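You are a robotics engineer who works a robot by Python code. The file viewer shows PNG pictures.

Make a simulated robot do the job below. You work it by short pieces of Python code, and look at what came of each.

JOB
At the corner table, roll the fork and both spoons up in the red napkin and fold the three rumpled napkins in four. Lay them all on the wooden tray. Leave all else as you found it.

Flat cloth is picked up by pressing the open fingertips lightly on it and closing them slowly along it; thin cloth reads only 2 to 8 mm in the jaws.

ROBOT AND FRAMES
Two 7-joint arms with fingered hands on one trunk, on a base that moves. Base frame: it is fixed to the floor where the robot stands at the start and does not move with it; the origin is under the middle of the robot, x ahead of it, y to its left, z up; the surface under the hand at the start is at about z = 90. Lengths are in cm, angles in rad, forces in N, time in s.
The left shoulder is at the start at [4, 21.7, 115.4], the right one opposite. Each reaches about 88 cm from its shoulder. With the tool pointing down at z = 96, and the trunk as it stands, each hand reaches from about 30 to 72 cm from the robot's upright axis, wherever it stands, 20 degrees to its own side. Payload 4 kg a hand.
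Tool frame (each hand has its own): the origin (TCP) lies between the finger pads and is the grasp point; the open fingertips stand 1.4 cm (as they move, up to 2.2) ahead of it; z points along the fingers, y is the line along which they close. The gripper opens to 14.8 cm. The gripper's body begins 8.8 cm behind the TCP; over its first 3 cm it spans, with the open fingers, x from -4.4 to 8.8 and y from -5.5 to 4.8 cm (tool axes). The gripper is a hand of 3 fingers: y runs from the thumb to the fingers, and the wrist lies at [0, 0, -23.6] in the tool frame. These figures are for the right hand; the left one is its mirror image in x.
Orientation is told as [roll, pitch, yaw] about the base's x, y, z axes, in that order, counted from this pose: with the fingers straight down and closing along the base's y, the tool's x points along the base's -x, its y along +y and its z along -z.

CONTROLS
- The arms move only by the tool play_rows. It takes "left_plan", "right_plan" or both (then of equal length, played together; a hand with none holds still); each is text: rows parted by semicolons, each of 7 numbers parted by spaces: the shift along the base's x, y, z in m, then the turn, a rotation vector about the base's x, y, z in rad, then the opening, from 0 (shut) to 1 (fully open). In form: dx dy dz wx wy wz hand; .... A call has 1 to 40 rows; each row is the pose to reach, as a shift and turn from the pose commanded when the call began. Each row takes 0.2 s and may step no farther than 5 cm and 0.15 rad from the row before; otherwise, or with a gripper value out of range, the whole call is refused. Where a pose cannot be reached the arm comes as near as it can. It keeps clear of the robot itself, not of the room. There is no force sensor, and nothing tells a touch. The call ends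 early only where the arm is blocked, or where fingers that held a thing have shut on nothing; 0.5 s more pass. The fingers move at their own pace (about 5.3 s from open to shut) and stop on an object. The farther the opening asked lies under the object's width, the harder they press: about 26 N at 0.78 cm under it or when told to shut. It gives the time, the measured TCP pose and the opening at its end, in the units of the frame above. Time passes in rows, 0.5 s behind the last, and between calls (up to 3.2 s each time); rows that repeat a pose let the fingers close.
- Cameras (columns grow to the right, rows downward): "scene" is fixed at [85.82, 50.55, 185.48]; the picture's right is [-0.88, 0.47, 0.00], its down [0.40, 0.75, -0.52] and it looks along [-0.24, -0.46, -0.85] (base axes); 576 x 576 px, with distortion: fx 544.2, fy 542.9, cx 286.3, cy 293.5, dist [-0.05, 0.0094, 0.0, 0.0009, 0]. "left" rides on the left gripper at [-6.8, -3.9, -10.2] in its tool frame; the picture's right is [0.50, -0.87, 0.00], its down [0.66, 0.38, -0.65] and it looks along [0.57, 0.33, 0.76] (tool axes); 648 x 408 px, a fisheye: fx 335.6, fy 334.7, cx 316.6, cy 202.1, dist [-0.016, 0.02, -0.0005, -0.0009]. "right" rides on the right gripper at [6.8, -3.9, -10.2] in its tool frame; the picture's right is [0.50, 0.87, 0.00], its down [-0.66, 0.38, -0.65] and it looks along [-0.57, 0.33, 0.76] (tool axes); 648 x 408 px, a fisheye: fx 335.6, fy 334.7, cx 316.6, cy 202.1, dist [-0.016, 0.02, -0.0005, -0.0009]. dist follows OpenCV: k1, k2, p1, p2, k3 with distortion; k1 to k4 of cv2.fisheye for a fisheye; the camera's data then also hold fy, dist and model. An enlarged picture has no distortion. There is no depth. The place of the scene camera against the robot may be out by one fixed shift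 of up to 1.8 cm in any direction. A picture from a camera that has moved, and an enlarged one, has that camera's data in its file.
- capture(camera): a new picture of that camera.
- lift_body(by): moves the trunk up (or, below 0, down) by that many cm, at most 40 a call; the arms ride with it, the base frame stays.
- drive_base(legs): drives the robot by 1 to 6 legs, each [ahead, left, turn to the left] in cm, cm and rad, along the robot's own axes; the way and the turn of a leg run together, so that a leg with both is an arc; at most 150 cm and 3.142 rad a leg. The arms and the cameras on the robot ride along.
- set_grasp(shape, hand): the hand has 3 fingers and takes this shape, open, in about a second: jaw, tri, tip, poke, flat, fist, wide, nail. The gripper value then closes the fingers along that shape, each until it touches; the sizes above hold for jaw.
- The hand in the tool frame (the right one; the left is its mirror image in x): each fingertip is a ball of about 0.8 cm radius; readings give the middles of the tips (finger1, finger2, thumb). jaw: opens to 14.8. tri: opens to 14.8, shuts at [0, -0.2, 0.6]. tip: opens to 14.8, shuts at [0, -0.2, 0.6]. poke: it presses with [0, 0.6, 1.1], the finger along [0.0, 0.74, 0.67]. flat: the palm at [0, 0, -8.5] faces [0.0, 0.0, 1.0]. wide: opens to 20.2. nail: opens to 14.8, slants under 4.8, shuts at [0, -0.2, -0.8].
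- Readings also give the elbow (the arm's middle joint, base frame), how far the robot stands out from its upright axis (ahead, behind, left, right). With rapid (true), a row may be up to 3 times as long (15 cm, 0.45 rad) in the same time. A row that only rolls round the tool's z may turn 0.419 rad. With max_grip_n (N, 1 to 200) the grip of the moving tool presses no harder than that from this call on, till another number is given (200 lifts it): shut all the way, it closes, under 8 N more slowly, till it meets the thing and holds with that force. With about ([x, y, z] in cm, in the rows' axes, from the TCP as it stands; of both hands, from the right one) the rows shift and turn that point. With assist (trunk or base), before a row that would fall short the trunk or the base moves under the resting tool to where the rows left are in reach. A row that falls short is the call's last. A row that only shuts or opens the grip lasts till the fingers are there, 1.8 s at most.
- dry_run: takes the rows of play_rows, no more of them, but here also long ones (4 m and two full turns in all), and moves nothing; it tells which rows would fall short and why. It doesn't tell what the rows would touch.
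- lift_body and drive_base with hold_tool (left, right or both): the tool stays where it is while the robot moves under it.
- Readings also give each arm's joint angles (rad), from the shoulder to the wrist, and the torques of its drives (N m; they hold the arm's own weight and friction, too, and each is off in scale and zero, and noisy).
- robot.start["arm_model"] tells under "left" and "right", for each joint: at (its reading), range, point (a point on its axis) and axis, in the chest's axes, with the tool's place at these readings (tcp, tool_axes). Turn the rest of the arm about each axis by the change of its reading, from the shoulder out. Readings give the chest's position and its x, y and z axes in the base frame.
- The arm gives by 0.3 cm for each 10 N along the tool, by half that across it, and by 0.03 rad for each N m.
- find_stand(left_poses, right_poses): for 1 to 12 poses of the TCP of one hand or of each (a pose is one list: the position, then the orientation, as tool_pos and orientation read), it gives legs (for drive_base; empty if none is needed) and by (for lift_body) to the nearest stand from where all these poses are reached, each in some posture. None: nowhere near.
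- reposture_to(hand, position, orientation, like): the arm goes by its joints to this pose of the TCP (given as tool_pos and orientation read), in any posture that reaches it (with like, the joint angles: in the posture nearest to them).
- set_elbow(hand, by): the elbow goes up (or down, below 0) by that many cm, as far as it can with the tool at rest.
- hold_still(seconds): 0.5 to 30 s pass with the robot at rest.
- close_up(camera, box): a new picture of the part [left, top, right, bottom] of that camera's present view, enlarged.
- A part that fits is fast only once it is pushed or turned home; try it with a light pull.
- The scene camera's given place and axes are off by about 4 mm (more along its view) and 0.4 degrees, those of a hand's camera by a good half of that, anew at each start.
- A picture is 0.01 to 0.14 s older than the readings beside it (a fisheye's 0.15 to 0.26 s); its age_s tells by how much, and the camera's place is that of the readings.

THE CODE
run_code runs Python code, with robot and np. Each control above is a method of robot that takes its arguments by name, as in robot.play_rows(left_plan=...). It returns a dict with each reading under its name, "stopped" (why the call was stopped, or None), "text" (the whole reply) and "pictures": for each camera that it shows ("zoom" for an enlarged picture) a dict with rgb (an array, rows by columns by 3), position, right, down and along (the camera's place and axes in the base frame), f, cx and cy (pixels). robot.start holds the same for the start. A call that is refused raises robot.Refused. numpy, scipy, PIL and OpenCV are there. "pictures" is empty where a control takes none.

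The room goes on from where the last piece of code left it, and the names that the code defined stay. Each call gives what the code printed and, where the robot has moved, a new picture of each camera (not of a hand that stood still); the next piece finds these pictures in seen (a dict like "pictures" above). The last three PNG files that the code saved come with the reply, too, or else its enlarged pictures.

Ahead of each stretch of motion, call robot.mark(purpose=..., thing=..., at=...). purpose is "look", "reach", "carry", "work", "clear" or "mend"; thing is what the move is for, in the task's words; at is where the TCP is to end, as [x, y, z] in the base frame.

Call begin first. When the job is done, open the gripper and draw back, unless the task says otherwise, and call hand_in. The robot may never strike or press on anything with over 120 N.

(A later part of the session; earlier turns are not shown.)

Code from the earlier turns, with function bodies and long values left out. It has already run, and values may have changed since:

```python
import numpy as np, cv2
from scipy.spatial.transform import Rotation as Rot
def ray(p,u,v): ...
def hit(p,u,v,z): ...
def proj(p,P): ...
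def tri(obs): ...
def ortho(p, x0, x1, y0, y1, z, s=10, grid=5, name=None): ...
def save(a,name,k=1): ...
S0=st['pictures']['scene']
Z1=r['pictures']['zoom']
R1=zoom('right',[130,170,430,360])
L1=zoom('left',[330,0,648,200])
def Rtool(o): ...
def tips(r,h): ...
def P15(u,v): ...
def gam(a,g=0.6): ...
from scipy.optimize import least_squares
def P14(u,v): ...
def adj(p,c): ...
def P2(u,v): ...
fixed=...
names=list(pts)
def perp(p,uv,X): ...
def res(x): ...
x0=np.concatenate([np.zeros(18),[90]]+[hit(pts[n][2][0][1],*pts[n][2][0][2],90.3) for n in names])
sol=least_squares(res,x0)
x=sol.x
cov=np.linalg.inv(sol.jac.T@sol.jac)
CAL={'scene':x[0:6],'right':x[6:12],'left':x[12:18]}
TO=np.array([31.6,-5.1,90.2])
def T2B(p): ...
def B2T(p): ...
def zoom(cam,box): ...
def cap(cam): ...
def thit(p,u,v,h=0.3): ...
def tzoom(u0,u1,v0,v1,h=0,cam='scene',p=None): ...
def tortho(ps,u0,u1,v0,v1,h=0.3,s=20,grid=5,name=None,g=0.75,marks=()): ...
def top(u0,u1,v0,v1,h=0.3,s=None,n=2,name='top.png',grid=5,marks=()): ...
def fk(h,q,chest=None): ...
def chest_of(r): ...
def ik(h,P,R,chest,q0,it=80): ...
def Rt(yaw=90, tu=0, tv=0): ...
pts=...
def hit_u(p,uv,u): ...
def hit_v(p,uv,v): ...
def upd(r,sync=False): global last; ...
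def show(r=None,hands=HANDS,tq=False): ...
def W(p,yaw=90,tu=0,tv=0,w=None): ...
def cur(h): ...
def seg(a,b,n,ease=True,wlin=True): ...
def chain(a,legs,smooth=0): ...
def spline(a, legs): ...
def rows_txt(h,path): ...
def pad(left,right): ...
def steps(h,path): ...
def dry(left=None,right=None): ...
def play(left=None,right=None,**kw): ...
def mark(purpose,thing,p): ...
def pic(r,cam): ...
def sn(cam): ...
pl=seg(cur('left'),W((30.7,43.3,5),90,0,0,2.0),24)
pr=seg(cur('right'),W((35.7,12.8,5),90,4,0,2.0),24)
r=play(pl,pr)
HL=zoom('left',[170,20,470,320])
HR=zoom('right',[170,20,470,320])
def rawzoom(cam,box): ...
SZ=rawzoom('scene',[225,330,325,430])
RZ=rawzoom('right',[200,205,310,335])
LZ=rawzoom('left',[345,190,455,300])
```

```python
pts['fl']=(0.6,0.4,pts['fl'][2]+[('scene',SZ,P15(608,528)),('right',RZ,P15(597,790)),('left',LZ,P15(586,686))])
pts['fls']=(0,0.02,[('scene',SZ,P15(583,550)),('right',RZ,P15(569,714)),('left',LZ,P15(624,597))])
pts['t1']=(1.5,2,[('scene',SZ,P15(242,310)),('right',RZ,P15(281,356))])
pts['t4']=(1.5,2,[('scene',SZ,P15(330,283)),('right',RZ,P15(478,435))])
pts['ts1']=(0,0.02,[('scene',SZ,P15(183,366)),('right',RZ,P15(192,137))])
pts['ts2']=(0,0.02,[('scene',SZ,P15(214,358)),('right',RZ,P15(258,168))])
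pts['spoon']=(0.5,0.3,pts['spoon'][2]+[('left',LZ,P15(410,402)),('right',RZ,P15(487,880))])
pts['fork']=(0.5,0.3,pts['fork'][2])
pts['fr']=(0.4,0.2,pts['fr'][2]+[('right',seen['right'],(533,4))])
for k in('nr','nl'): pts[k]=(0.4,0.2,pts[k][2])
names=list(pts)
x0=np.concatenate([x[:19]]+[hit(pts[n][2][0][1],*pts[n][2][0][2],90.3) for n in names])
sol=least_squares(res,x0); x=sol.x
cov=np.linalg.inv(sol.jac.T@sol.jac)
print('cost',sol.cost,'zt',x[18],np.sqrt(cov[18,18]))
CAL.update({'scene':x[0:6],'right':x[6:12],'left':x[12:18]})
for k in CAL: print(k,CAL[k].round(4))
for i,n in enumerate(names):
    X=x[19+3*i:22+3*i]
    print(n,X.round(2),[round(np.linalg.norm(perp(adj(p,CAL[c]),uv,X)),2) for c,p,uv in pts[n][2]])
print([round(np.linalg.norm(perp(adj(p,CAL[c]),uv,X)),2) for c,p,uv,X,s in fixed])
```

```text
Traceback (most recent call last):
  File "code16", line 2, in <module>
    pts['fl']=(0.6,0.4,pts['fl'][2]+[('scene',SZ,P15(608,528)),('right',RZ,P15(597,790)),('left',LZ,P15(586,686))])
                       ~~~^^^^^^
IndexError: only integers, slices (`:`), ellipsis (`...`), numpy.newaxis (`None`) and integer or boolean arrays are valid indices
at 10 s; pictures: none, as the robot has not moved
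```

```python
BP={'nr':(0.4,0.2,[('scene',Z1,P15(669,54)),('left',L1,P15(756,458))]),
 'nl':(0.4,0.2,[('scene',Z1,P15(805,322)),('left',L1,P15(123,705))]),
 'tc':(0.0,0.05,[('scene',Z1,P15(684,29)),('left',L1,P15(771,514))]),
 'fr':(0.4,0.2,[('scene',Z1,P15(369,130)),('right',R1,P15(281,285)),('right',seen['right'],(533,4))]),
 'fl':(0.6,0.4,[('scene',Z1,P15(472,416)),('right',R1,P15(836,577)),('scene',SZ,P15(608,528)),('right',RZ,P15(597,790)),('left',LZ,P15(586,686))]),
 'fork':(0.5,0.3,[('scene',Z1,P15(318,165)),('right',R1,P15(268,386))]),
 'spoon':(0.5,0.3,[('scene',Z1,P15(490,461)),('right',R1,P15(880,592)),('left',LZ,P15(410,402)),('right',RZ,P15(487,880))]),
 'fls':(0,0.02,[('scene',SZ,P15(583,550)),('right',RZ,P15(569,714)),('left',LZ,P15(624,597))]),
 't1':(1.5,2,[('scene',SZ,P15(242,310)),('right',RZ,P15(281,356))]),
 't4':(1.5,2,[('scene',SZ,P15(330,283)),('right',RZ,P15(478,435))]),
 'ts1':(0,0.02,[('scene',SZ,P15(183,366)),('right',RZ,P15(192,137))]),
 'ts2':(0,0.02,[('scene',SZ,P15(214,358)),('right',RZ,P15(258,168))])}
def bundle(BP,fixed):
    names=list(BP)
    def res(x):
        c={'scene':x[0:6],'right':x[6:12],'left':x[12:18]}; zt=x[18]; out=[]
        out+=list(c['scene'][:3]/1.0)+list(c['scene'][3:]/0.005)
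        for h in('right','left'): out+=list(c[h][:3]/0.2)+list(c[h][3:]/0.0035)
        out.append((zt-90)/0.7)
        for i,n in enumerate(names):
            X=x[19+3*i:22+3*i]; dz,s,obs=BP[n]
            out.append((X[2]-zt-dz)/s)
            for cam,p,uv in obs: out+=list(perp(adj(p,c[cam]),uv,X)/0.1)
        for cam,p,uv,X,s in fixed: out+=list(perp(adj(p,c[cam]),uv,X)/(2*s))
        return np.array(out)
    x0=np.concatenate([np.zeros(18),[90]]+[hit(BP[n][2][0][1],*BP[n][2][0][2],90.3) for n in names])
    sol=least_squares(res,x0); x=sol.x
    cov=np.linalg.inv(sol.jac.T@sol.jac)
    print('cost',sol.cost,'zt',x[18],np.sqrt(cov[18,18]))
    c={'scene':x[0:6],'right':x[6:12],'left':x[12:18]}
    for k in c: print(k,c[k].round(4))
    for i,n in enumerate(names):
        X=x[19+3*i:22+3*i]
        print(n,X.round(2),[round(float(np.linalg.norm(perp(adj(p,c[k]),uv,X))),2) for k,p,uv in BP[n][2]])
    print([round(float(np.linalg.norm(perp(adj(p,c[k]),uv,X))),2) for k,p,uv,X,s in fixed])
    return c,x
np.set_printoptions(suppress=True,linewidth=160)
cc,xx=bundle(BP,fixed)
```

```text
cost 14.624790350706267 zt 90.15345318872765 0.11526251886457263
scene [ 0.3825  0.6029  1.2118 -0.0012 -0.0008 -0.0021]
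right [-0.2255  0.0264  0.2116  0.0007  0.      0.0003]
left [-0.0006  0.0399  0.0612 -0.0009 -0.0018  0.0006]
nr [34.48 -3.19 90.65] [0.05, 0.06]
nl [39.35 24.7  90.57] [0.07, 0.07]
tc [31.37 -5.23 90.15] [0.0, 0.0]
fr [62.34 -8.45 90.43] [0.04, 0.06, 0.08]
fl [66.99 19.34 90.96] [0.06, 0.1, 0.13, 0.04, 0.06]
fork [67.78 -7.31 90.34] [0.04, 0.04]
spoon [67.5  22.93 90.43] [0.18, 0.17, 0.04, 0.06]
fls [67.57 19.18 90.15] [0.07, 0.07, 0.01]
t1 [71.87 11.71 92.18] [0.06, 0.06]
t4 [69.94 12.02 92.19] [0.05, 0.05]
ts1 [73.33 11.45 90.15] [0.02, 0.02]
ts2 [72.66 11.6  90.15] [0.02, 0.02]
[0.23, 0.03, 0.3, 0.15, 0.22, 0.3, 0.25, 0.07, 0.02, 0.05, 0.08]
at 10 s; pictures: none, as the robot has not moved
```

```python
CAL.update(cc); S0c=adj(S0,CAL['scene'])
TO[:]=[31.4,-5.2,90.1]; TH=-0.16; RT=Rot.from_rotvec([0,0,TH]).as_matrix()
HL=zoom('left',[170,20,470,320]);HR=zoom('right',[170,20,470,320]); Z1c=adj(Z1,CAL['scene'])
print('neck',B2T(tri([(HL,*P14(366,256)),(Z1c,*P15(548,621))])[0]))
for i,n in enumerate(BP): print(n,B2T(xx[19+3*i:22+3*i]).round(2))
# handle planes
for uv in((366,256),(400,315),(450,392),(500,462),(600,600)): print('spoon',hit_u(HL,P14(*uv),31.15).round(2))
for uv in((670,2),(590,130),(520,245),(470,335),(435,392),(402,445)): print('fork',hit_u(HR,P14(*uv),36.38).round(2))
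print(thit(Z1c,*P15(349,270),1.0),thit(Z1c,*P15(548,621),1.4),thit(Z1c,*P15(683,523),1.0),thit(Z1c,*P15(781,470),.4),thit(Z1c,*P15(626,556),1.2))
show()
```

```text
neck [31.19396458 46.40069275  2.18071223]
nr [2.72 2.47 0.55]
nl [ 3.09 30.78  0.47]
tc [-0.02 -0.04  0.05]
fr [31.07  1.72  0.33]
fl [31.23 29.9   0.86]
fork [36.25  3.71  0.24]
spoon [31.15 33.52  0.33]
fls [31.82 29.83  0.05]
t1 [37.26 23.14  2.08]
t4 [35.31 23.14  2.09]
ts1 [38.74 23.12  0.05]
ts2 [38.06 23.16  0.05]
spoon [31.15 46.5   2.24]
spoon [31.15 45.48  2.43]
spoon [31.15 43.84  2.39]
spoon [31.15 41.92  2.08]
spoon [31.15 36.75  1.13]
fork [36.38  6.21  1.24]
fork [36.38  8.09  1.29]
fork [36.38 10.04  1.49]
fork [36.38 11.59  2.03]
fork [36.38 12.77  2.14]
fork [36.38 13.99  2.22]
[36.62653912 14.8705932   1.        ] [31.14317499 46.16967687  1.4       ] [19.22159402 42.70681206  1.        ] [10.40216648 41.20716921  0.4       ] [24.15770849 43.65645784  1.2       ]
t 10.1 stopped: None base [3.6, 3.77, 0.001] chest z 115.35
  left tcp [30.75 43.46  5.21] err [-0.05 -0.03  0.11] rot 0.002 w 1.83 tips [[29.9, 44.93, 5.95], [29.85, 41.89, 5.91], [32.52, 43.45, 6.0]]
     q [1.59, 0.49, -1.44, 0.85, -2.35, 2.07, -0.5] elb [ 2. 46. 26.] 
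  right tcp [35.81 12.95  5.23] err [-0.04 -0.05  0.13] rot 0.007 w 1.92 tips [[34.88, 11.49, 5.96], [34.82, 14.49, 5.93], [37.55, 12.97, 6.14]]
     q [1.7, -0.03, -1.77, 0.71, -1.95, 1.8, 0.32] elb [13. -7. 29.]
at 10 s; pictures: 045_zoom.png, 046_zoom.png
```

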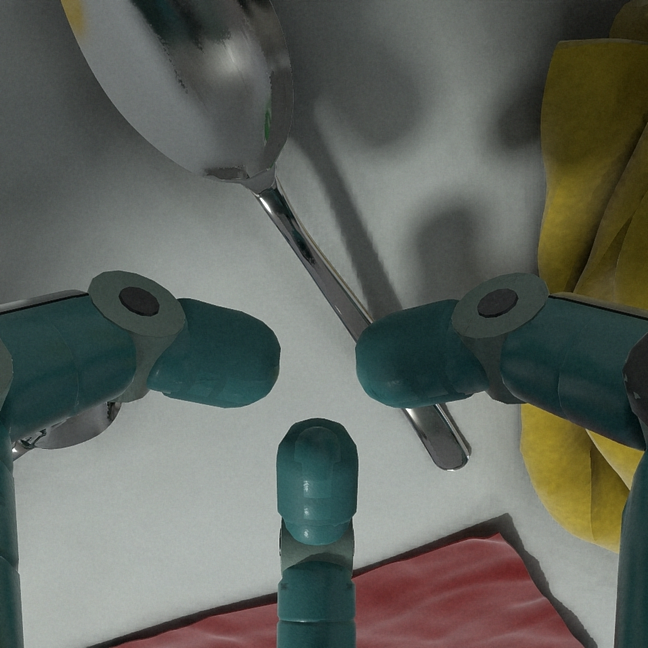

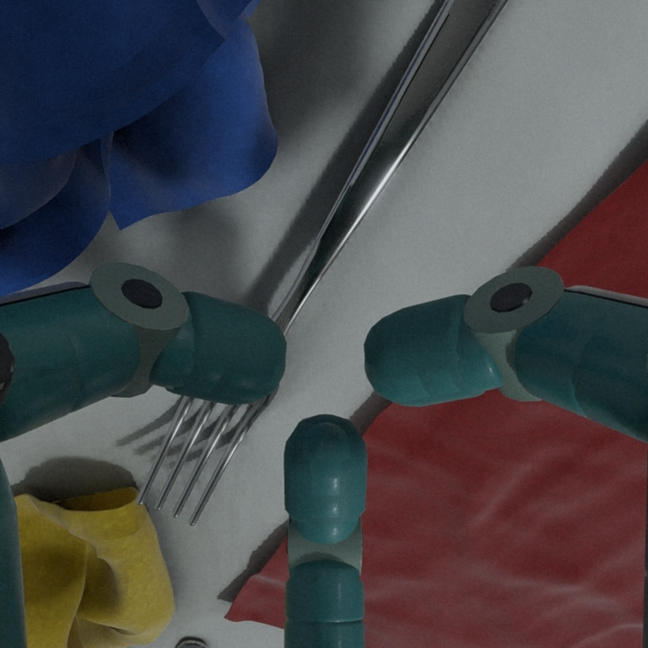

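```python
gl=(30.78,43.8,0.72); gr=(35.88,12.9,0.35)
mark('reach','big spoon and fork',gl)
pl=seg(cur('left'),W(gl,90),6); pr=seg(cur('right'),W(gr,90,3),6)
r=play(pl,pr); show()
r=play([W(gl,90,0,0,0)],[W(gr,90,3,0,0)],max_grip_n=5); show()
HL=zoom('left',[220,100,420,300]);HR=zoom('right',[220,100,420,300])
```

```text
t 11.8 stopped: None base [3.6, 3.77, 0.001] chest z 115.45
  left tcp [30.73 43.76  0.8 ] err [-0.05 -0.04  0.08] rot 0.002 w 1.83 tips [[29.88, 45.24, 1.54], [29.83, 42.2, 1.5], [32.5, 43.75, 1.59]]
     q [1.49, 0.49, -1.37, 0.86, -2.4, 2.01, -0.48] elb [ 2. 46. 23.] 
  right tcp [35.88 12.86  0.44] err [-0.   -0.04  0.09] rot 0.001 w 1.92 tips [[34.96, 11.39, 1.18], [34.9, 14.39, 1.17], [37.64, 12.88, 1.31]]
     q [1.61, -0.04, -1.77, 0.67, -1.96, 1.73, 0.33] elb [14. -6. 26.] 
t 13.4 stopped: None base [3.61, 3.77, 0.001] chest z 115.45
  left tcp [30.77 43.73  0.95] err [-0.01 -0.07  0.23] rot 0.002 w 0.48 tips [[30.32, 44.4, 1.71], [30.29, 43.14, 1.75], [32.03, 43.8, 1.87]]
     q [1.49, 0.49, -1.37, 0.85, -2.4, 2.01, -0.48] elb [ 2. 46. 23.] 
  right tcp [35.87 12.89  0.51] err [-0.01 -0.01  0.16] rot 0.002 w 0.54 tips [[35.32, 12.13, 1.26], [35.38, 13.61, 1.35], [37.28, 12.93, 1.38]]
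     q [1.61, -0.04, -1.78, 0.66, -1.96, 1.73, 0.33] elb [14. -6. 26.]
at 13 s; pictures: scene, right, left, 049_zoom.png, 050_zoom.png
```

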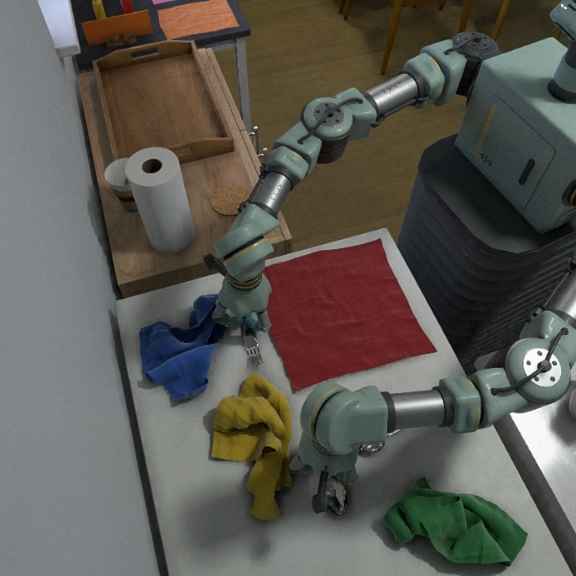

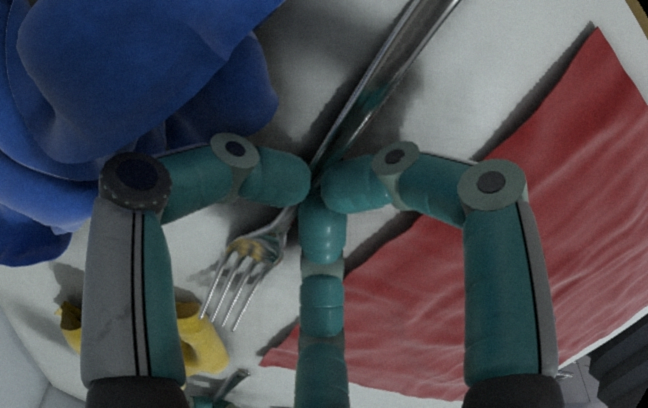

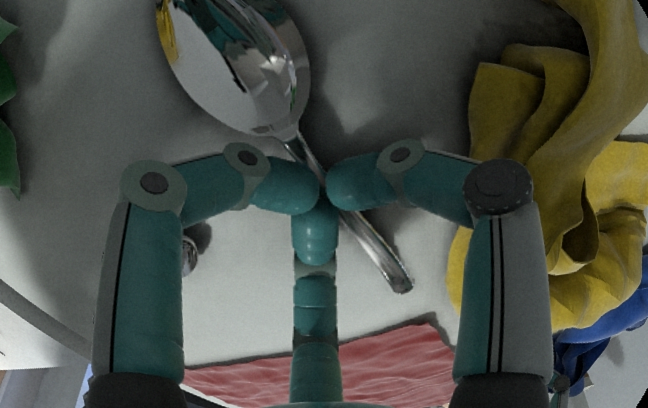

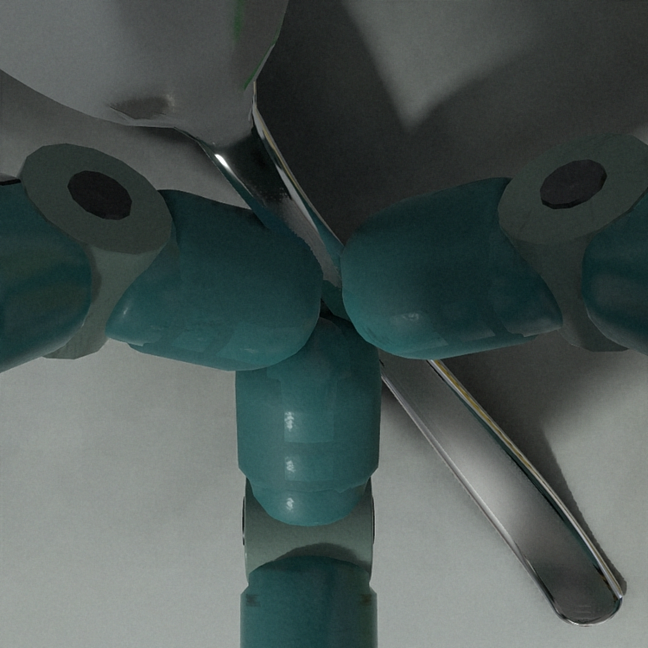

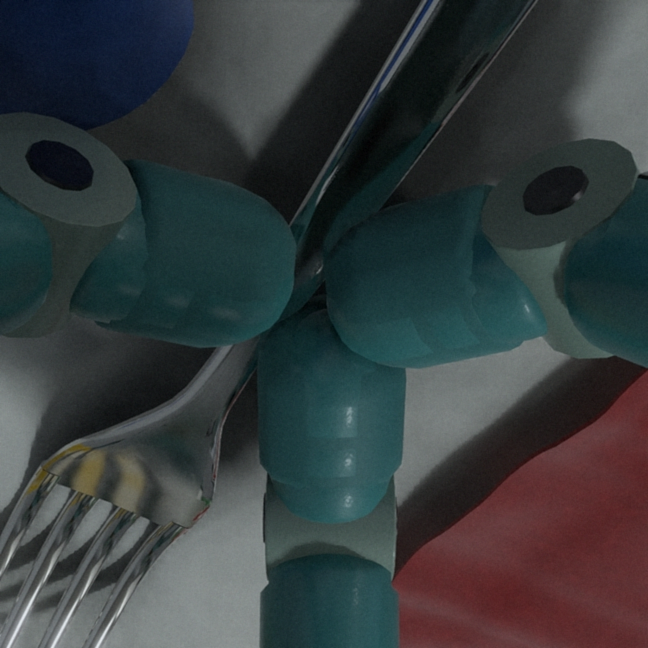

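```python
mark('carry','big spoon',(20.7,16.8,1.5))
pl=seg(cur('left'),W((gl[0],gl[1],4.7),90),5,False); pr=seg(cur('right'),W((gr[0],gr[1],4.3),90,3),5,False)
r=play(pl,pr); show()
```

```text
t 15.0 stopped: None base [3.6, 3.77, 0.001] chest z 115.44
  left tcp [30.74 43.81  4.75] err [-0.04  0.01  0.05] rot 0.005 w 0.33 tips [[30.47, 44.52, 5.51], [30.3, 43.07, 5.57], [31.84, 43.83, 5.56]]
     q [1.57, 0.49, -1.4, 0.85, -2.39, 2.08, -0.51] elb [ 2. 46. 26.] 
  right tcp [35.87 12.89  4.39] err [-0.01 -0.01  0.09] rot 0.002 w 0.48 tips [[35.32, 12.13, 5.14], [35.38, 13.61, 5.24], [37.28, 12.93, 5.25]]
     q [1.68, -0.04, -1.78, 0.66, -1.94, 1.8, 0.29] elb [13. -6. 29.]
at 15 s; pictures: scene, right, left
```

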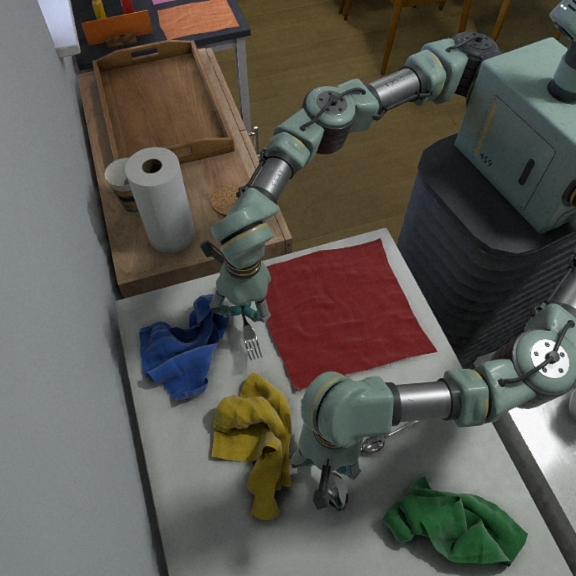

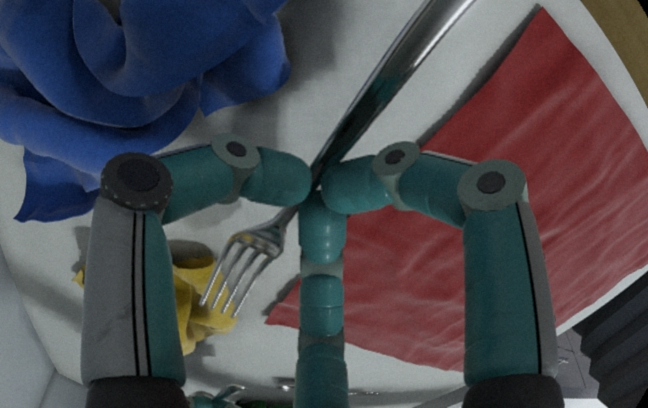

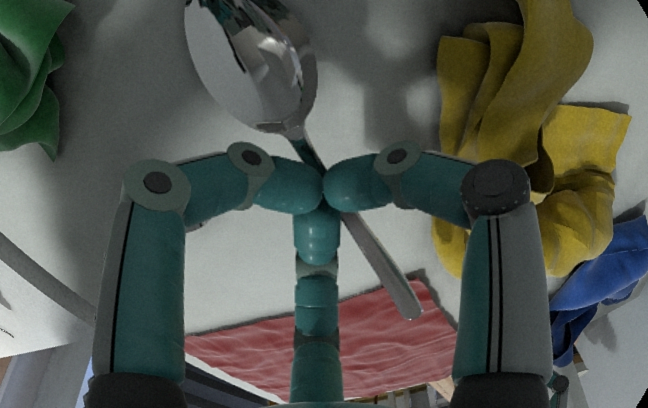

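```python
HL=zoom('left',[150,0,490,340]); SZ=zoom('scene',[260,390,400,530]); HR=zoom('right',[150,300,380,408])
save(gam(HL['rgb'],.8),'a.png',1.4);save(gam(SZ['rgb'],.7),'b.png',1.4);save(gam(HR['rgb'],.7),'c.png',1.4)
```

```text
at 15 s; pictures: a.png, b.png, c.png
```

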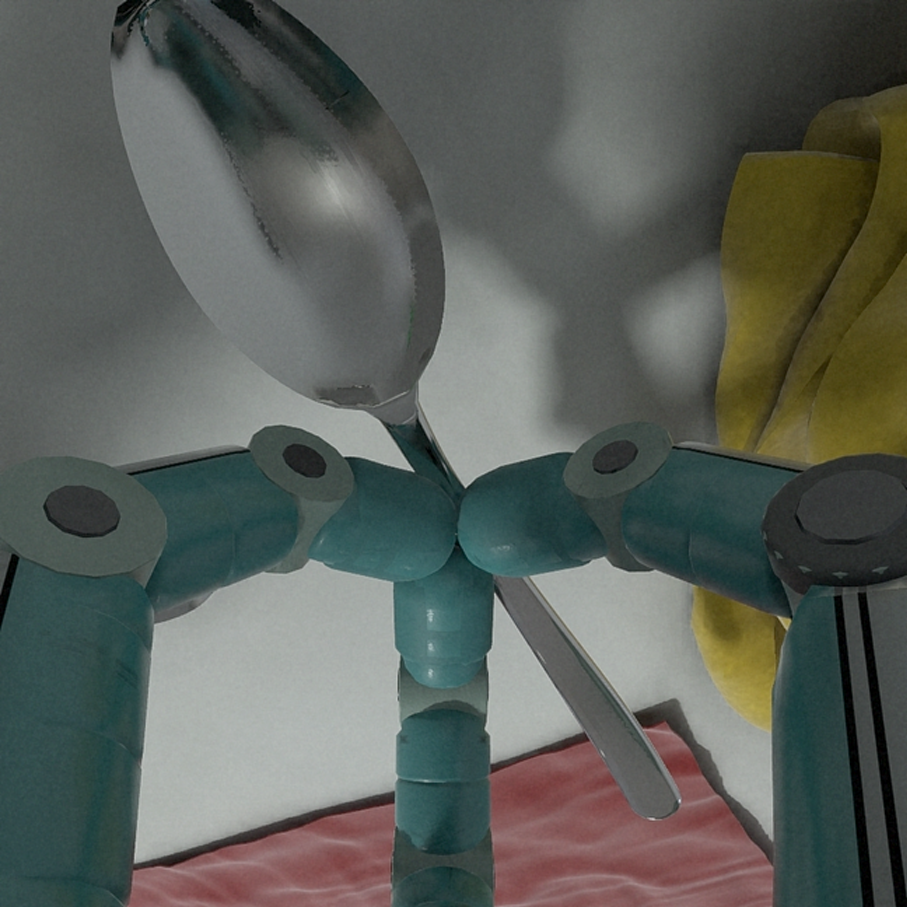

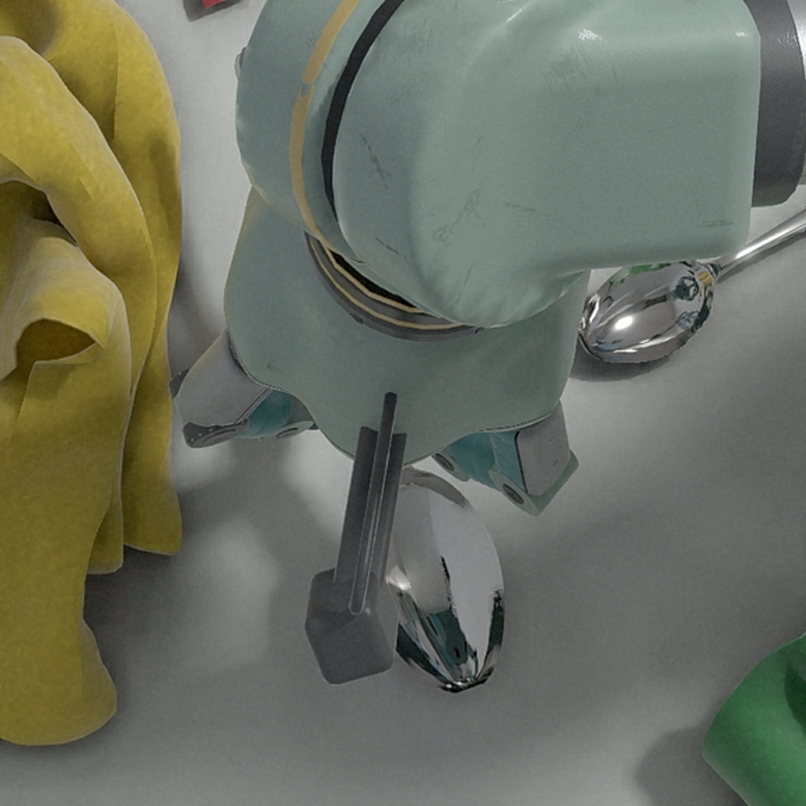

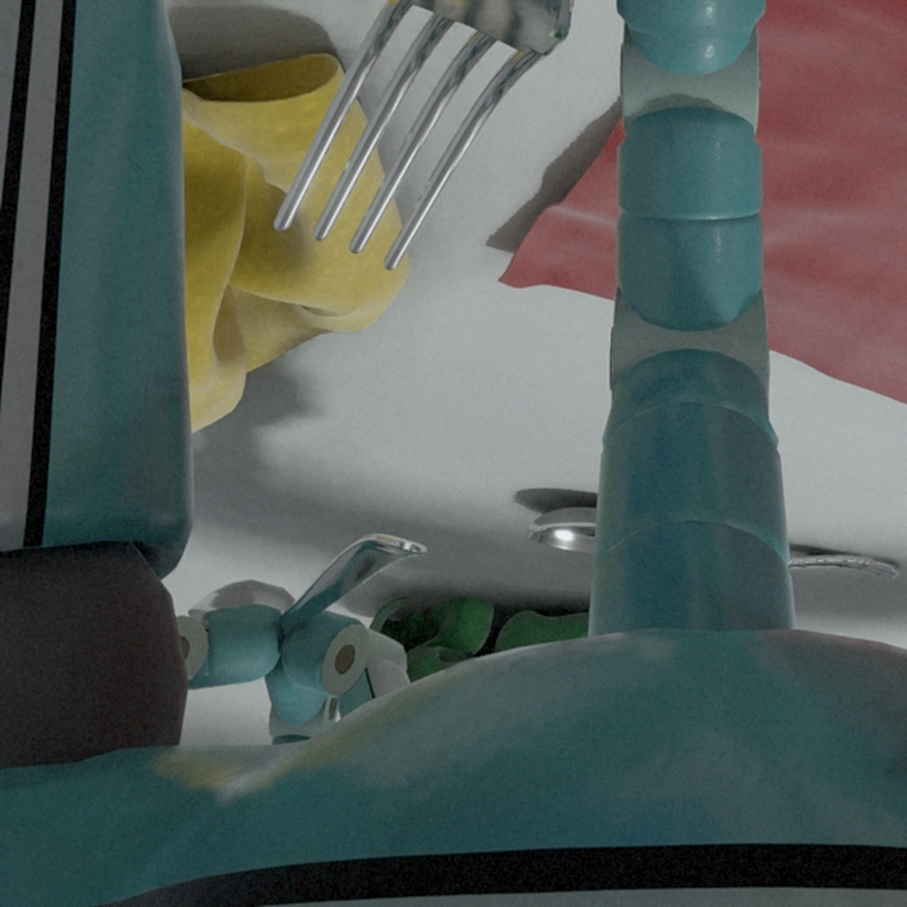

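```python
e1,er=tri([(HL,*P14(665,818)),(HR,*P14(397,537))]); e2,er2=tri([(HL,*P14(122,3)),(SZ,*P14(463,690))])
tcp=B2T(last['left_tool_pos']); print(B2T(e1)-tcp,er,B2T(e2)-tcp,er2)
```

```text
[  0.59799686 -10.42013489   1.00514661] [np.float64(0.14153753158767893), np.float64(0.1415375315876703)] [0.76485837 8.22324303 0.27762768] [np.float64(0.18275068776274078), np.float64(0.18275068776271258)]
at 15 s; pictures: none, as the robot has not moved
```

```python
pl=spline(cur('left'),[(W((24,27,5.2),90,0,3),6),(W((20.1,17.8,4.0),90,0,5),5),(W((19.9,17.1,0.95),90,0,5),5)])
pr=seg(cur('right'),W((26,-3,7),90,0),10)
d=dry(pl,pr)
if 'every row' in d['text']:
    r=play(pl,pr); show()
```

```text
left 16 rows, max step 3.50 cm 0.009 rad
right 16 rows, max step 2.44 cm 0.007 rad
every row is in reach
left fingertips at the last pose, as now bent (base frame): [[53.6, 9.2, 92.0], [53.2, 7.8, 91.9], [54.8, 8.3, 91.9]]
right fingertips at the last pose, as now bent (base frame): [[56.0, -12.9, 98.0], [56.3, -11.6, 98.0], [57.9, -12.5, 98.0]]
t 19.7 stopped: None base [3.6, 3.77, 0.001] chest z 115.59
  left tcp [19.78 16.89  1.16] err [-0.12 -0.21  0.21] rot 0.004 w 0.33 tips [[19.5, 17.37, 2.09], [19.39, 16.24, 1.83], [20.98, 16.83, 1.91]]
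     q [1.47, 0.28, -1.44, 1.62, -2.46, 2.18, 0.4] elb [ 6. 39. 22.] 
  right tcp [26.02 -3.    7.09] err [ 0.02 -0.    0.09] rot 0.003 w 0.48 tips [[25.51, -3.76, 7.87], [25.57, -2.29, 7.96], [27.47, -2.96, 7.88]]
     q [1.78, 0.56, -1.73, 1.61, -1.97, 1.83, 0.62] elb [ 13. -28.  32.]
at 20 s; pictures: scene, right, left
```

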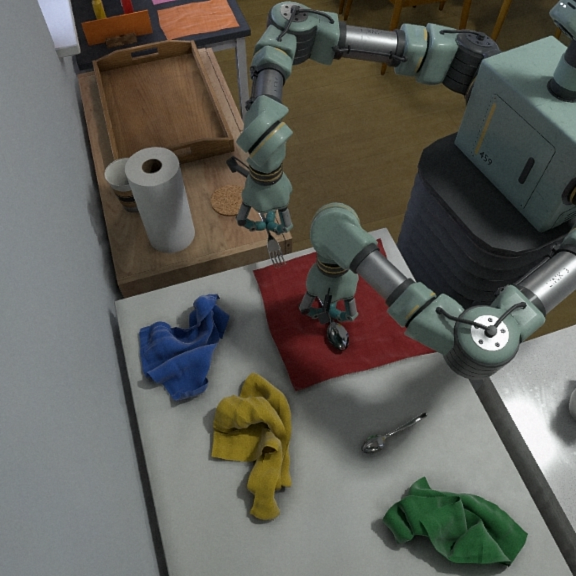

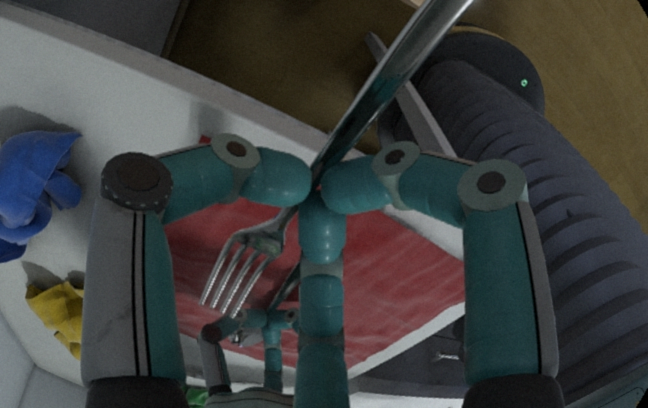

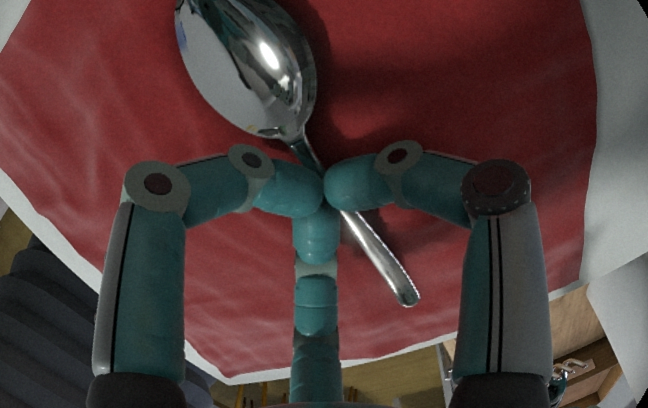

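```python
mark('clear','big spoon',(19.9,17.1,5))
r=play([W((19.9,17.1,0.95),90,0,5,2.2)]); 
mark('reach','small spoon',(17.8,42.85,4.5))
pl=spline(cur('left'),[(W((19.9,17.3,5),90,0,4,2.2),3),(W((18.6,32,7),45,0,0,2.1),7),(W((17.8,42.85,4.5),10,0,0,2.0),7)])
r=play(pl); show()
HL=zoom('left',[170,0,470,300]); save(gam(HL['rgb'],.8),'a.png',1.4)
ps,_=top(12,32,2,32,h=1.2,n=1,s=30,name='top.png',grid=2)
```

```text
t 26.2 stopped: None base [3.6, 3.77, 0.001] chest z 115.4
  left tcp [17.77 42.84  4.6 ] err [-0.03 -0.01  0.1 ] rot 0.003 w 2.13 tips [[19.2, 43.99, 5.44], [16.09, 43.45, 5.37], [18.07, 40.94, 5.43]]
     q [1.69, 0.87, -1.66, 1.64, -2.11, 1.91, -1.4] elb [-7. 56. 28.] 
  right tcp [26.01 -2.88  7.12] err [0.01 0.12 0.12] rot 0.002 w 0.48 tips [[25.5, -3.64, 7.9], [25.56, -2.16, 7.99], [27.46, -2.84, 7.91]]
     q [1.79, 0.55, -1.73, 1.61, -1.97, 1.83, 0.62] elb [ 13. -28.  32.]
at 26 s; pictures: scene, left, a.png, top.png
```

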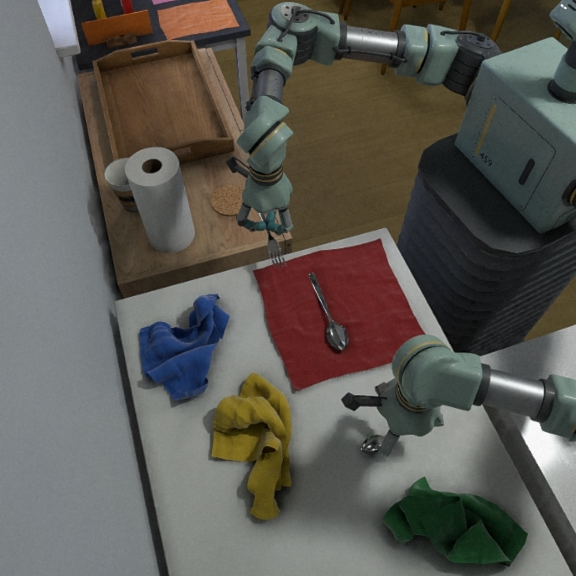

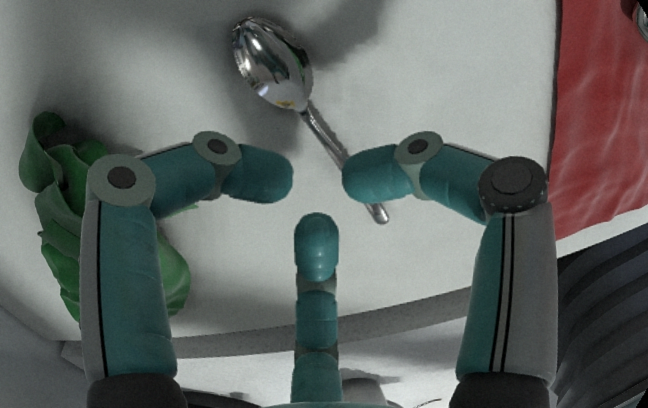

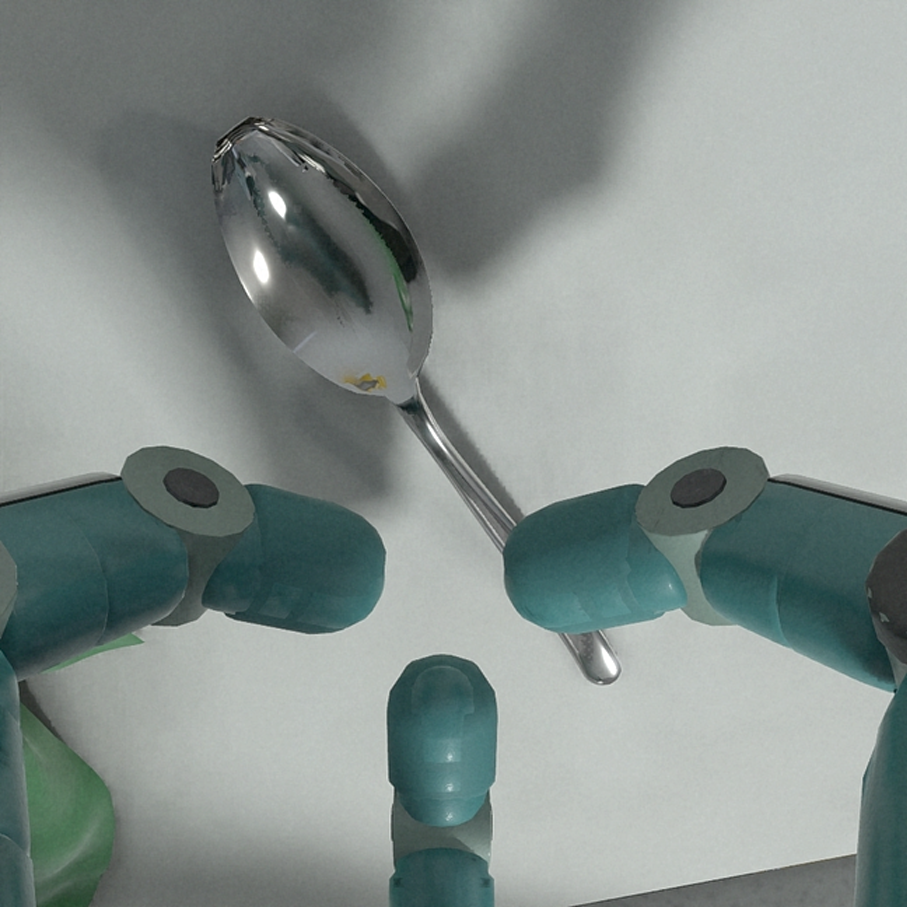

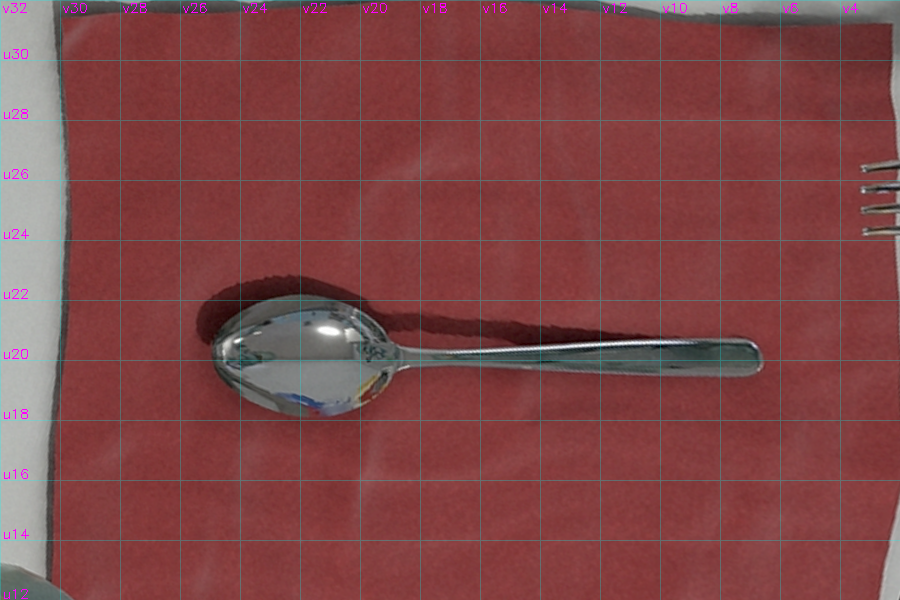

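```python
n1=tri([(HL,*P14(406,400)),(Z1c,*P15(683,523))]); n2=tri([(HL,*P14(608,682)),(Z1c,*P15(781,470))]); n3=tri([(HL,*P14(232,128)),(Z1c,*P15(627,557))])
for n in(n1,n2,n3): print(B2T(n[0]).round(2),n[1][0])
N1,N2=B2T(n1[0]),B2T(n2[0]); d=(N1-N2); ang=np.degrees(np.arctan2(d[1],d[0])); g=N1-d/np.linalg.norm(d)*1.3
gl=(g[0]-0.35*np.sin(np.radians(ang)),g[1]+0.35*np.cos(np.radians(ang)),0.1); print(ang,gl)
```

```text
[19.42 42.84  1.48] 0.07091734887299082
[10.35 41.17  0.27] 0.010256392479728735
[24.08 43.74  1.13] 0.020718102043095613
10.46714572232543 (np.float64(18.09037393768656), np.float64(42.95323223044885), 0.1)
at 26 s; pictures: none, as the robot has not moved
```

```python
gl=(18.05,42.95,0.12); gr=(19.9,16.2,2.45)
mark('carry','fork',gr)
pr=spline(cur('right'),[(W((20.4,14.5,6.0),88.5,2,0),8),(W(gr,88.5,3,0),5)])
pl=seg(cur('left'),W(gl,10.4),8)
r=play(pl,pr); show()
HR=zoom('right',[170,60,470,360]); save(gam(HR['rgb'],.8),'a.png',1.4)
SZ=tzoom(14,26,4,30,1.5); save(gam(SZ['rgb'],.8),'b.png',1.4)
```

```text
t 30.2 stopped: None base [3.6, 3.77, 0.001] chest z 115.4
  left tcp [17.98 42.98  0.21] err [-0.07  0.03  0.09] rot 0.003 w 2.13 tips [[19.4, 44.15, 1.05], [16.3, 43.59, 0.98], [18.29, 41.09, 1.05]]
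     q [1.6, 0.87, -1.66, 1.63, -2.13, 1.82, -1.36] elb [-7. 56. 26.] 
  right tcp [19.86 16.2   2.58] err [-0.04  0.    0.13] rot 0.003 w 0.48 tips [[19.29, 15.45, 3.33], [19.39, 16.93, 3.43], [21.27, 16.2, 3.44]]
     q [1.67, 0.11, -1.69, 1.51, -2.07, 1.77, 1.03] elb [ 15. -12.  29.]
at 30 s; pictures: scene, right, left, a.png, b.png
```

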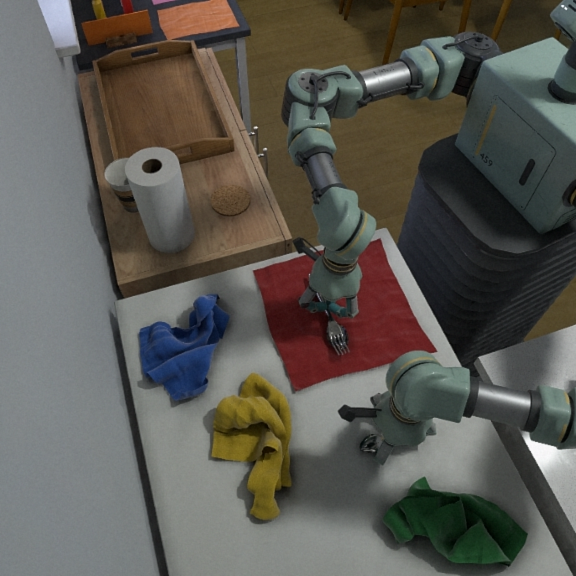

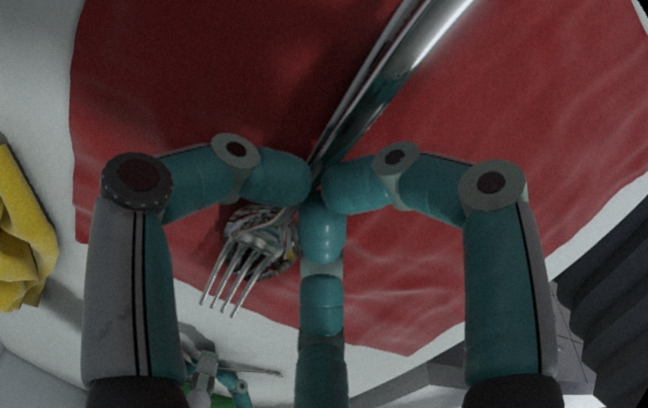

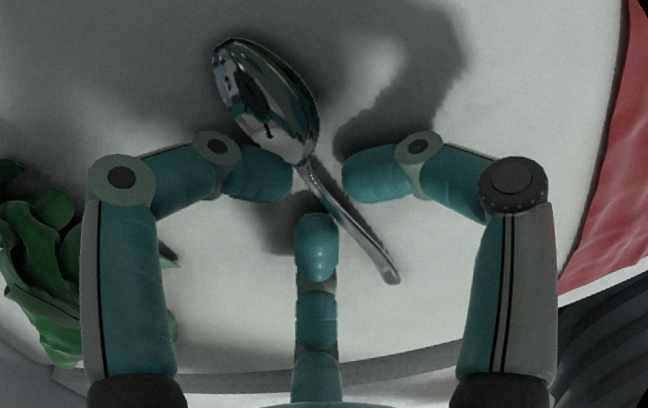

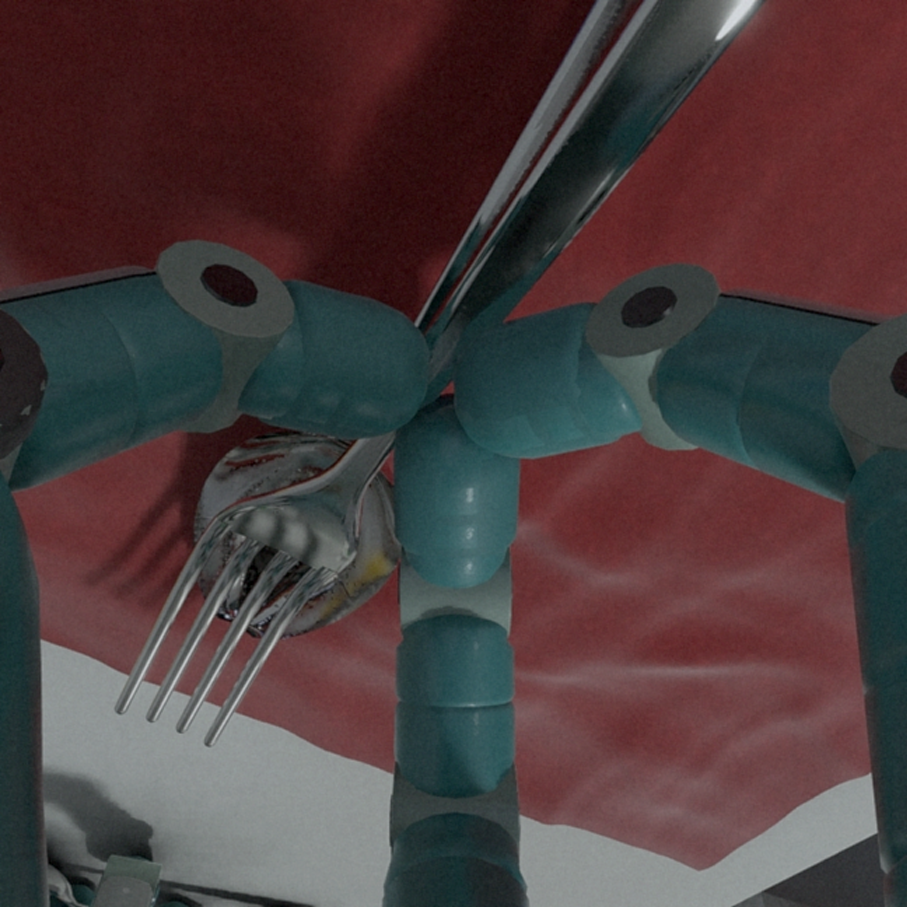

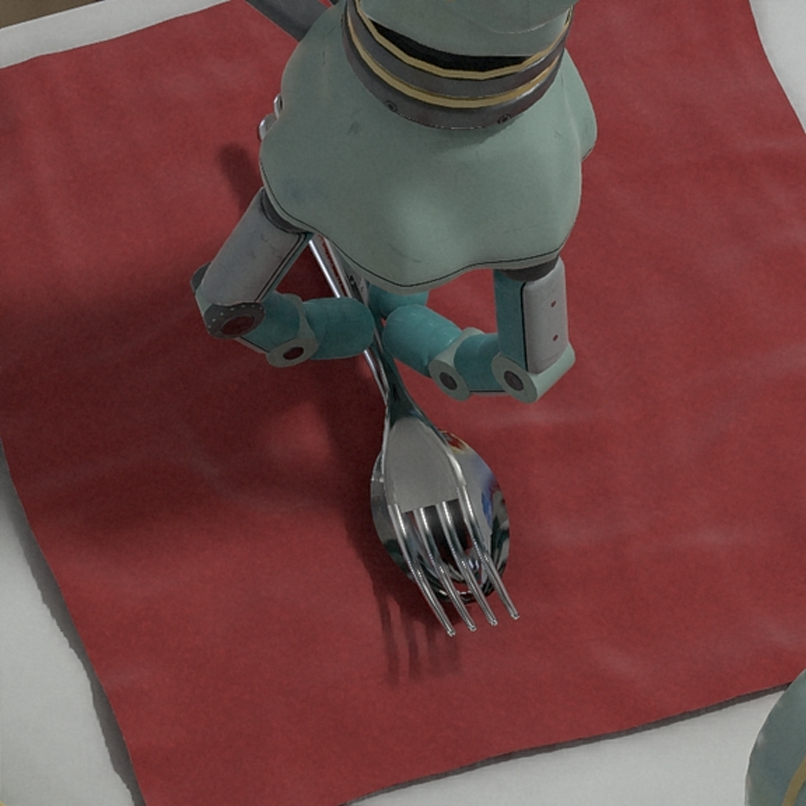

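```python
mark('clear','fork',(22,0,9))
gr2=(19.9,16.0,2.15)
pr=seg(cur('right'),W(gr2,88.5,3,0),2)
r=play([cur('left')]*2+[W(gl,10.4,0,0,0)],pr+[W(gr2,88.5,3,0,2.2)],max_grip_n=5); show()
pl=seg(cur('left'),W((gl[0],gl[1],4.2),10.4),5,False)
pr=spline(cur('right'),[(W((19.9,15.6,6.2),88.5,3,0,2.6),4),(W((26,1,8),90,0,0,4.0),7)])
mark('carry','small spoon',(21.5,14,3.5))
r=play(pl,pr); show()
SZ=tzoom(14,26,4,30,1.5); save(gam(SZ['rgb'],.8),'b.png',1.4)
```

```text
t 32.1 stopped: None base [3.6, 3.77, 0.001] chest z 115.4
  left tcp [17.97 42.99  0.2 ] err [-0.08  0.04  0.08] rot 0.004 w 0.69 tips [[18.81, 43.69, 1.13], [17.13, 43.48, 1.15], [18.09, 41.75, 0.94]]
     q [1.6, 0.87, -1.66, 1.63, -2.13, 1.82, -1.36] elb [-7. 56. 26.] 
  right tcp [19.88 15.97  2.25] err [-0.02 -0.03  0.1 ] rot 0.003 w 2.25 tips [[18.82, 14.28, 3.0], [18.87, 17.59, 3.09], [21.76, 15.88, 3.15]]
     q [1.67, 0.12, -1.69, 1.52, -2.07, 1.76, 1.04] elb [ 15. -12.  29.] 
t 34.9 stopped: None base [3.6, 3.77, 0.001] chest z 115.4
  left tcp [17.99 42.97  4.26] err [-0.06  0.02  0.06] rot 0.003 w 0.69 tips [[18.82, 43.58, 5.22], [17.28, 43.29, 5.21], [18.11, 41.73, 5.0]]
     q [1.69, 0.87, -1.66, 1.63, -2.11, 1.9, -1.4] elb [-7. 56. 28.] 
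  right tcp [26.    0.96  8.14] err [-0.   -0.04  0.14] rot 0.005 w 3.87 tips [[24.58, -1.44, 8.91], [24.57, 3.33, 9.03], [28.77, 0.96, 8.88]]
     q [1.8, 0.46, -1.73, 1.55, -1.94, 1.83, 0.65] elb [ 13. -24.  33.]
at 35 s; pictures: scene, right, left, b.png
```

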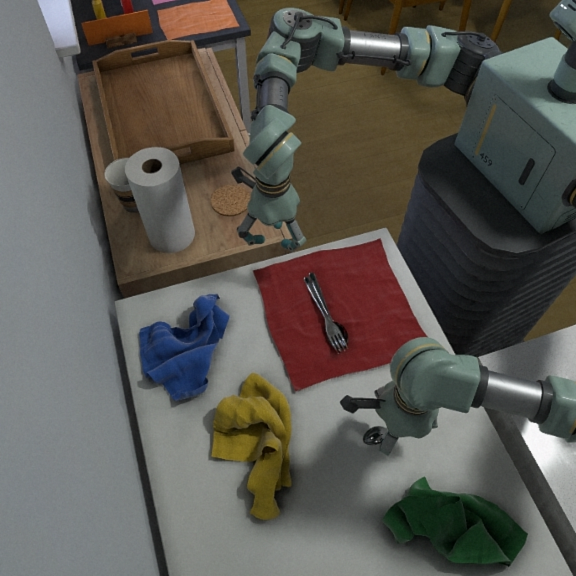

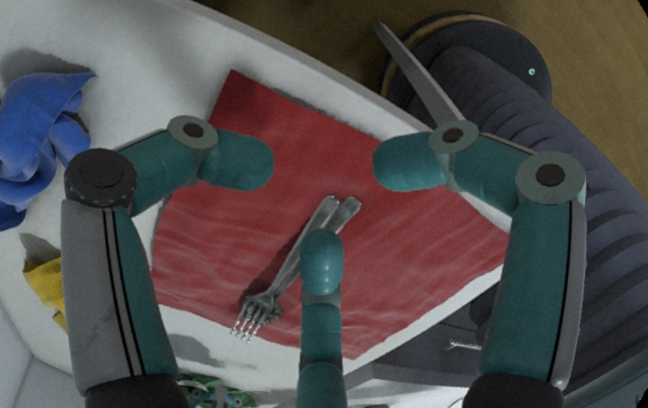

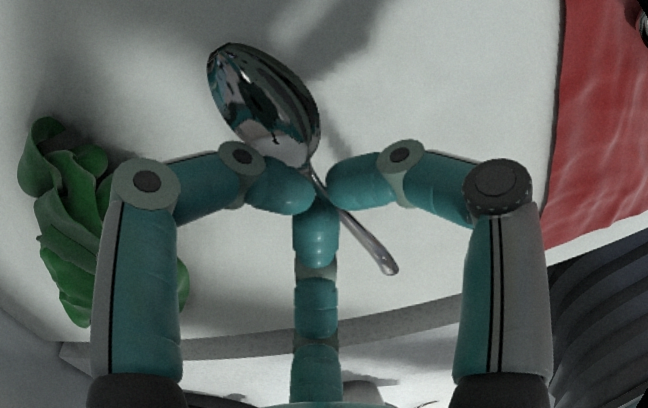

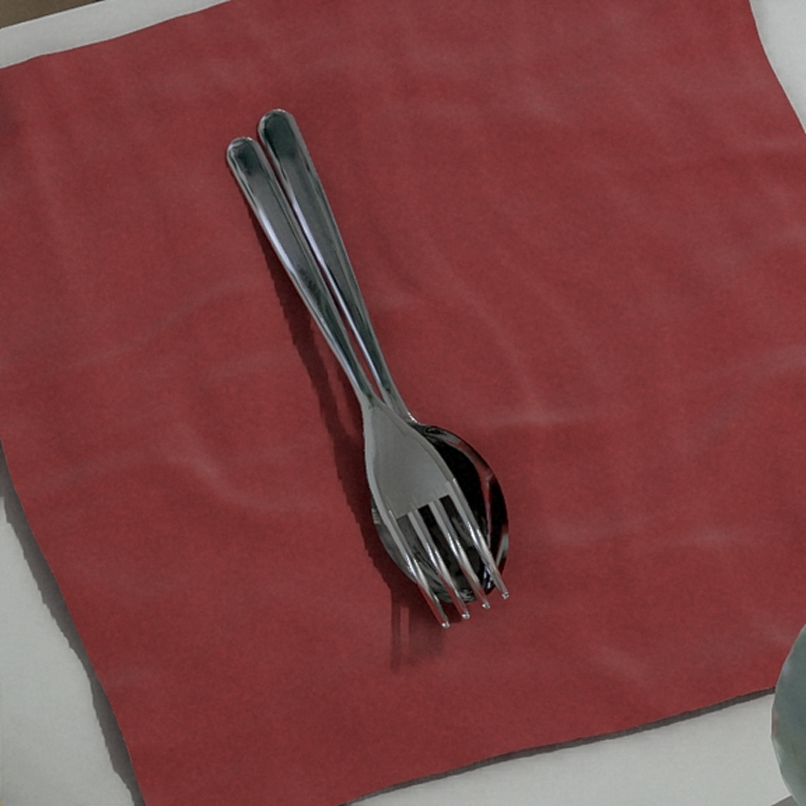

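```python
gl=(20.95,12.4,1.85)
mark('carry','small spoon',gl)
pl=spline(cur('left'),[(W((19.5,28,6.5),-35,0,4),7),(W((20.9,13.2,5.5),-88,0,9),8),(W(gl,-90,0,10),5)])
pr=seg(cur('right'),W((29,-9,8),90,0,0),10)
d=dry(pl,pr)
if 'every row' in d['text']:
    r=play(pl,pr); show()
HL=zoom('left',[120,0,520,400]); save(gam(HL['rgb'],.8),'a.png',1.4)
```

```text
left 20 rows, max step 2.39 cm 0.116 rad
right 20 rows, max step 1.34 cm 0.000 rad
every row is in reach
left fingertips at the last pose, as now bent (base frame): [[54.4, 2.6, 92.8], [54.6, 4.2, 93.0], [52.8, 3.8, 92.8]]
right fingertips at the last pose, as now bent (base frame): [[56.8, -20.9, 99.0], [57.6, -16.1, 99.0], [61.3, -19.2, 99.0]]
t 40.2 stopped: None base [3.6, 3.77, 0.001] chest z 115.28
  left tcp [21.   12.39  1.9 ] err [ 0.05 -0.01  0.05] rot 0.006 w 0.69 tips [[21.47, 11.32, 2.68], [21.45, 12.87, 2.95], [19.77, 12.37, 2.65]]
     q [1.74, 0.09, -1.82, 1.47, -2.02, 1.83, -2.53] elb [ 7. 32. 31.] 
  right tcp [28.98 -8.98  8.06] err [-0.02  0.02  0.06] rot 0.005 w 3.9 tips [[27.56, -11.38, 8.83], [27.56, -6.61, 8.95], [31.75, -8.99, 8.8]]
     q [1.84, 0.65, -1.79, 1.53, -1.94, 1.83, 0.44] elb [ 11. -31.  33.]
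at 40 s; pictures: scene, right, left, a.png
```

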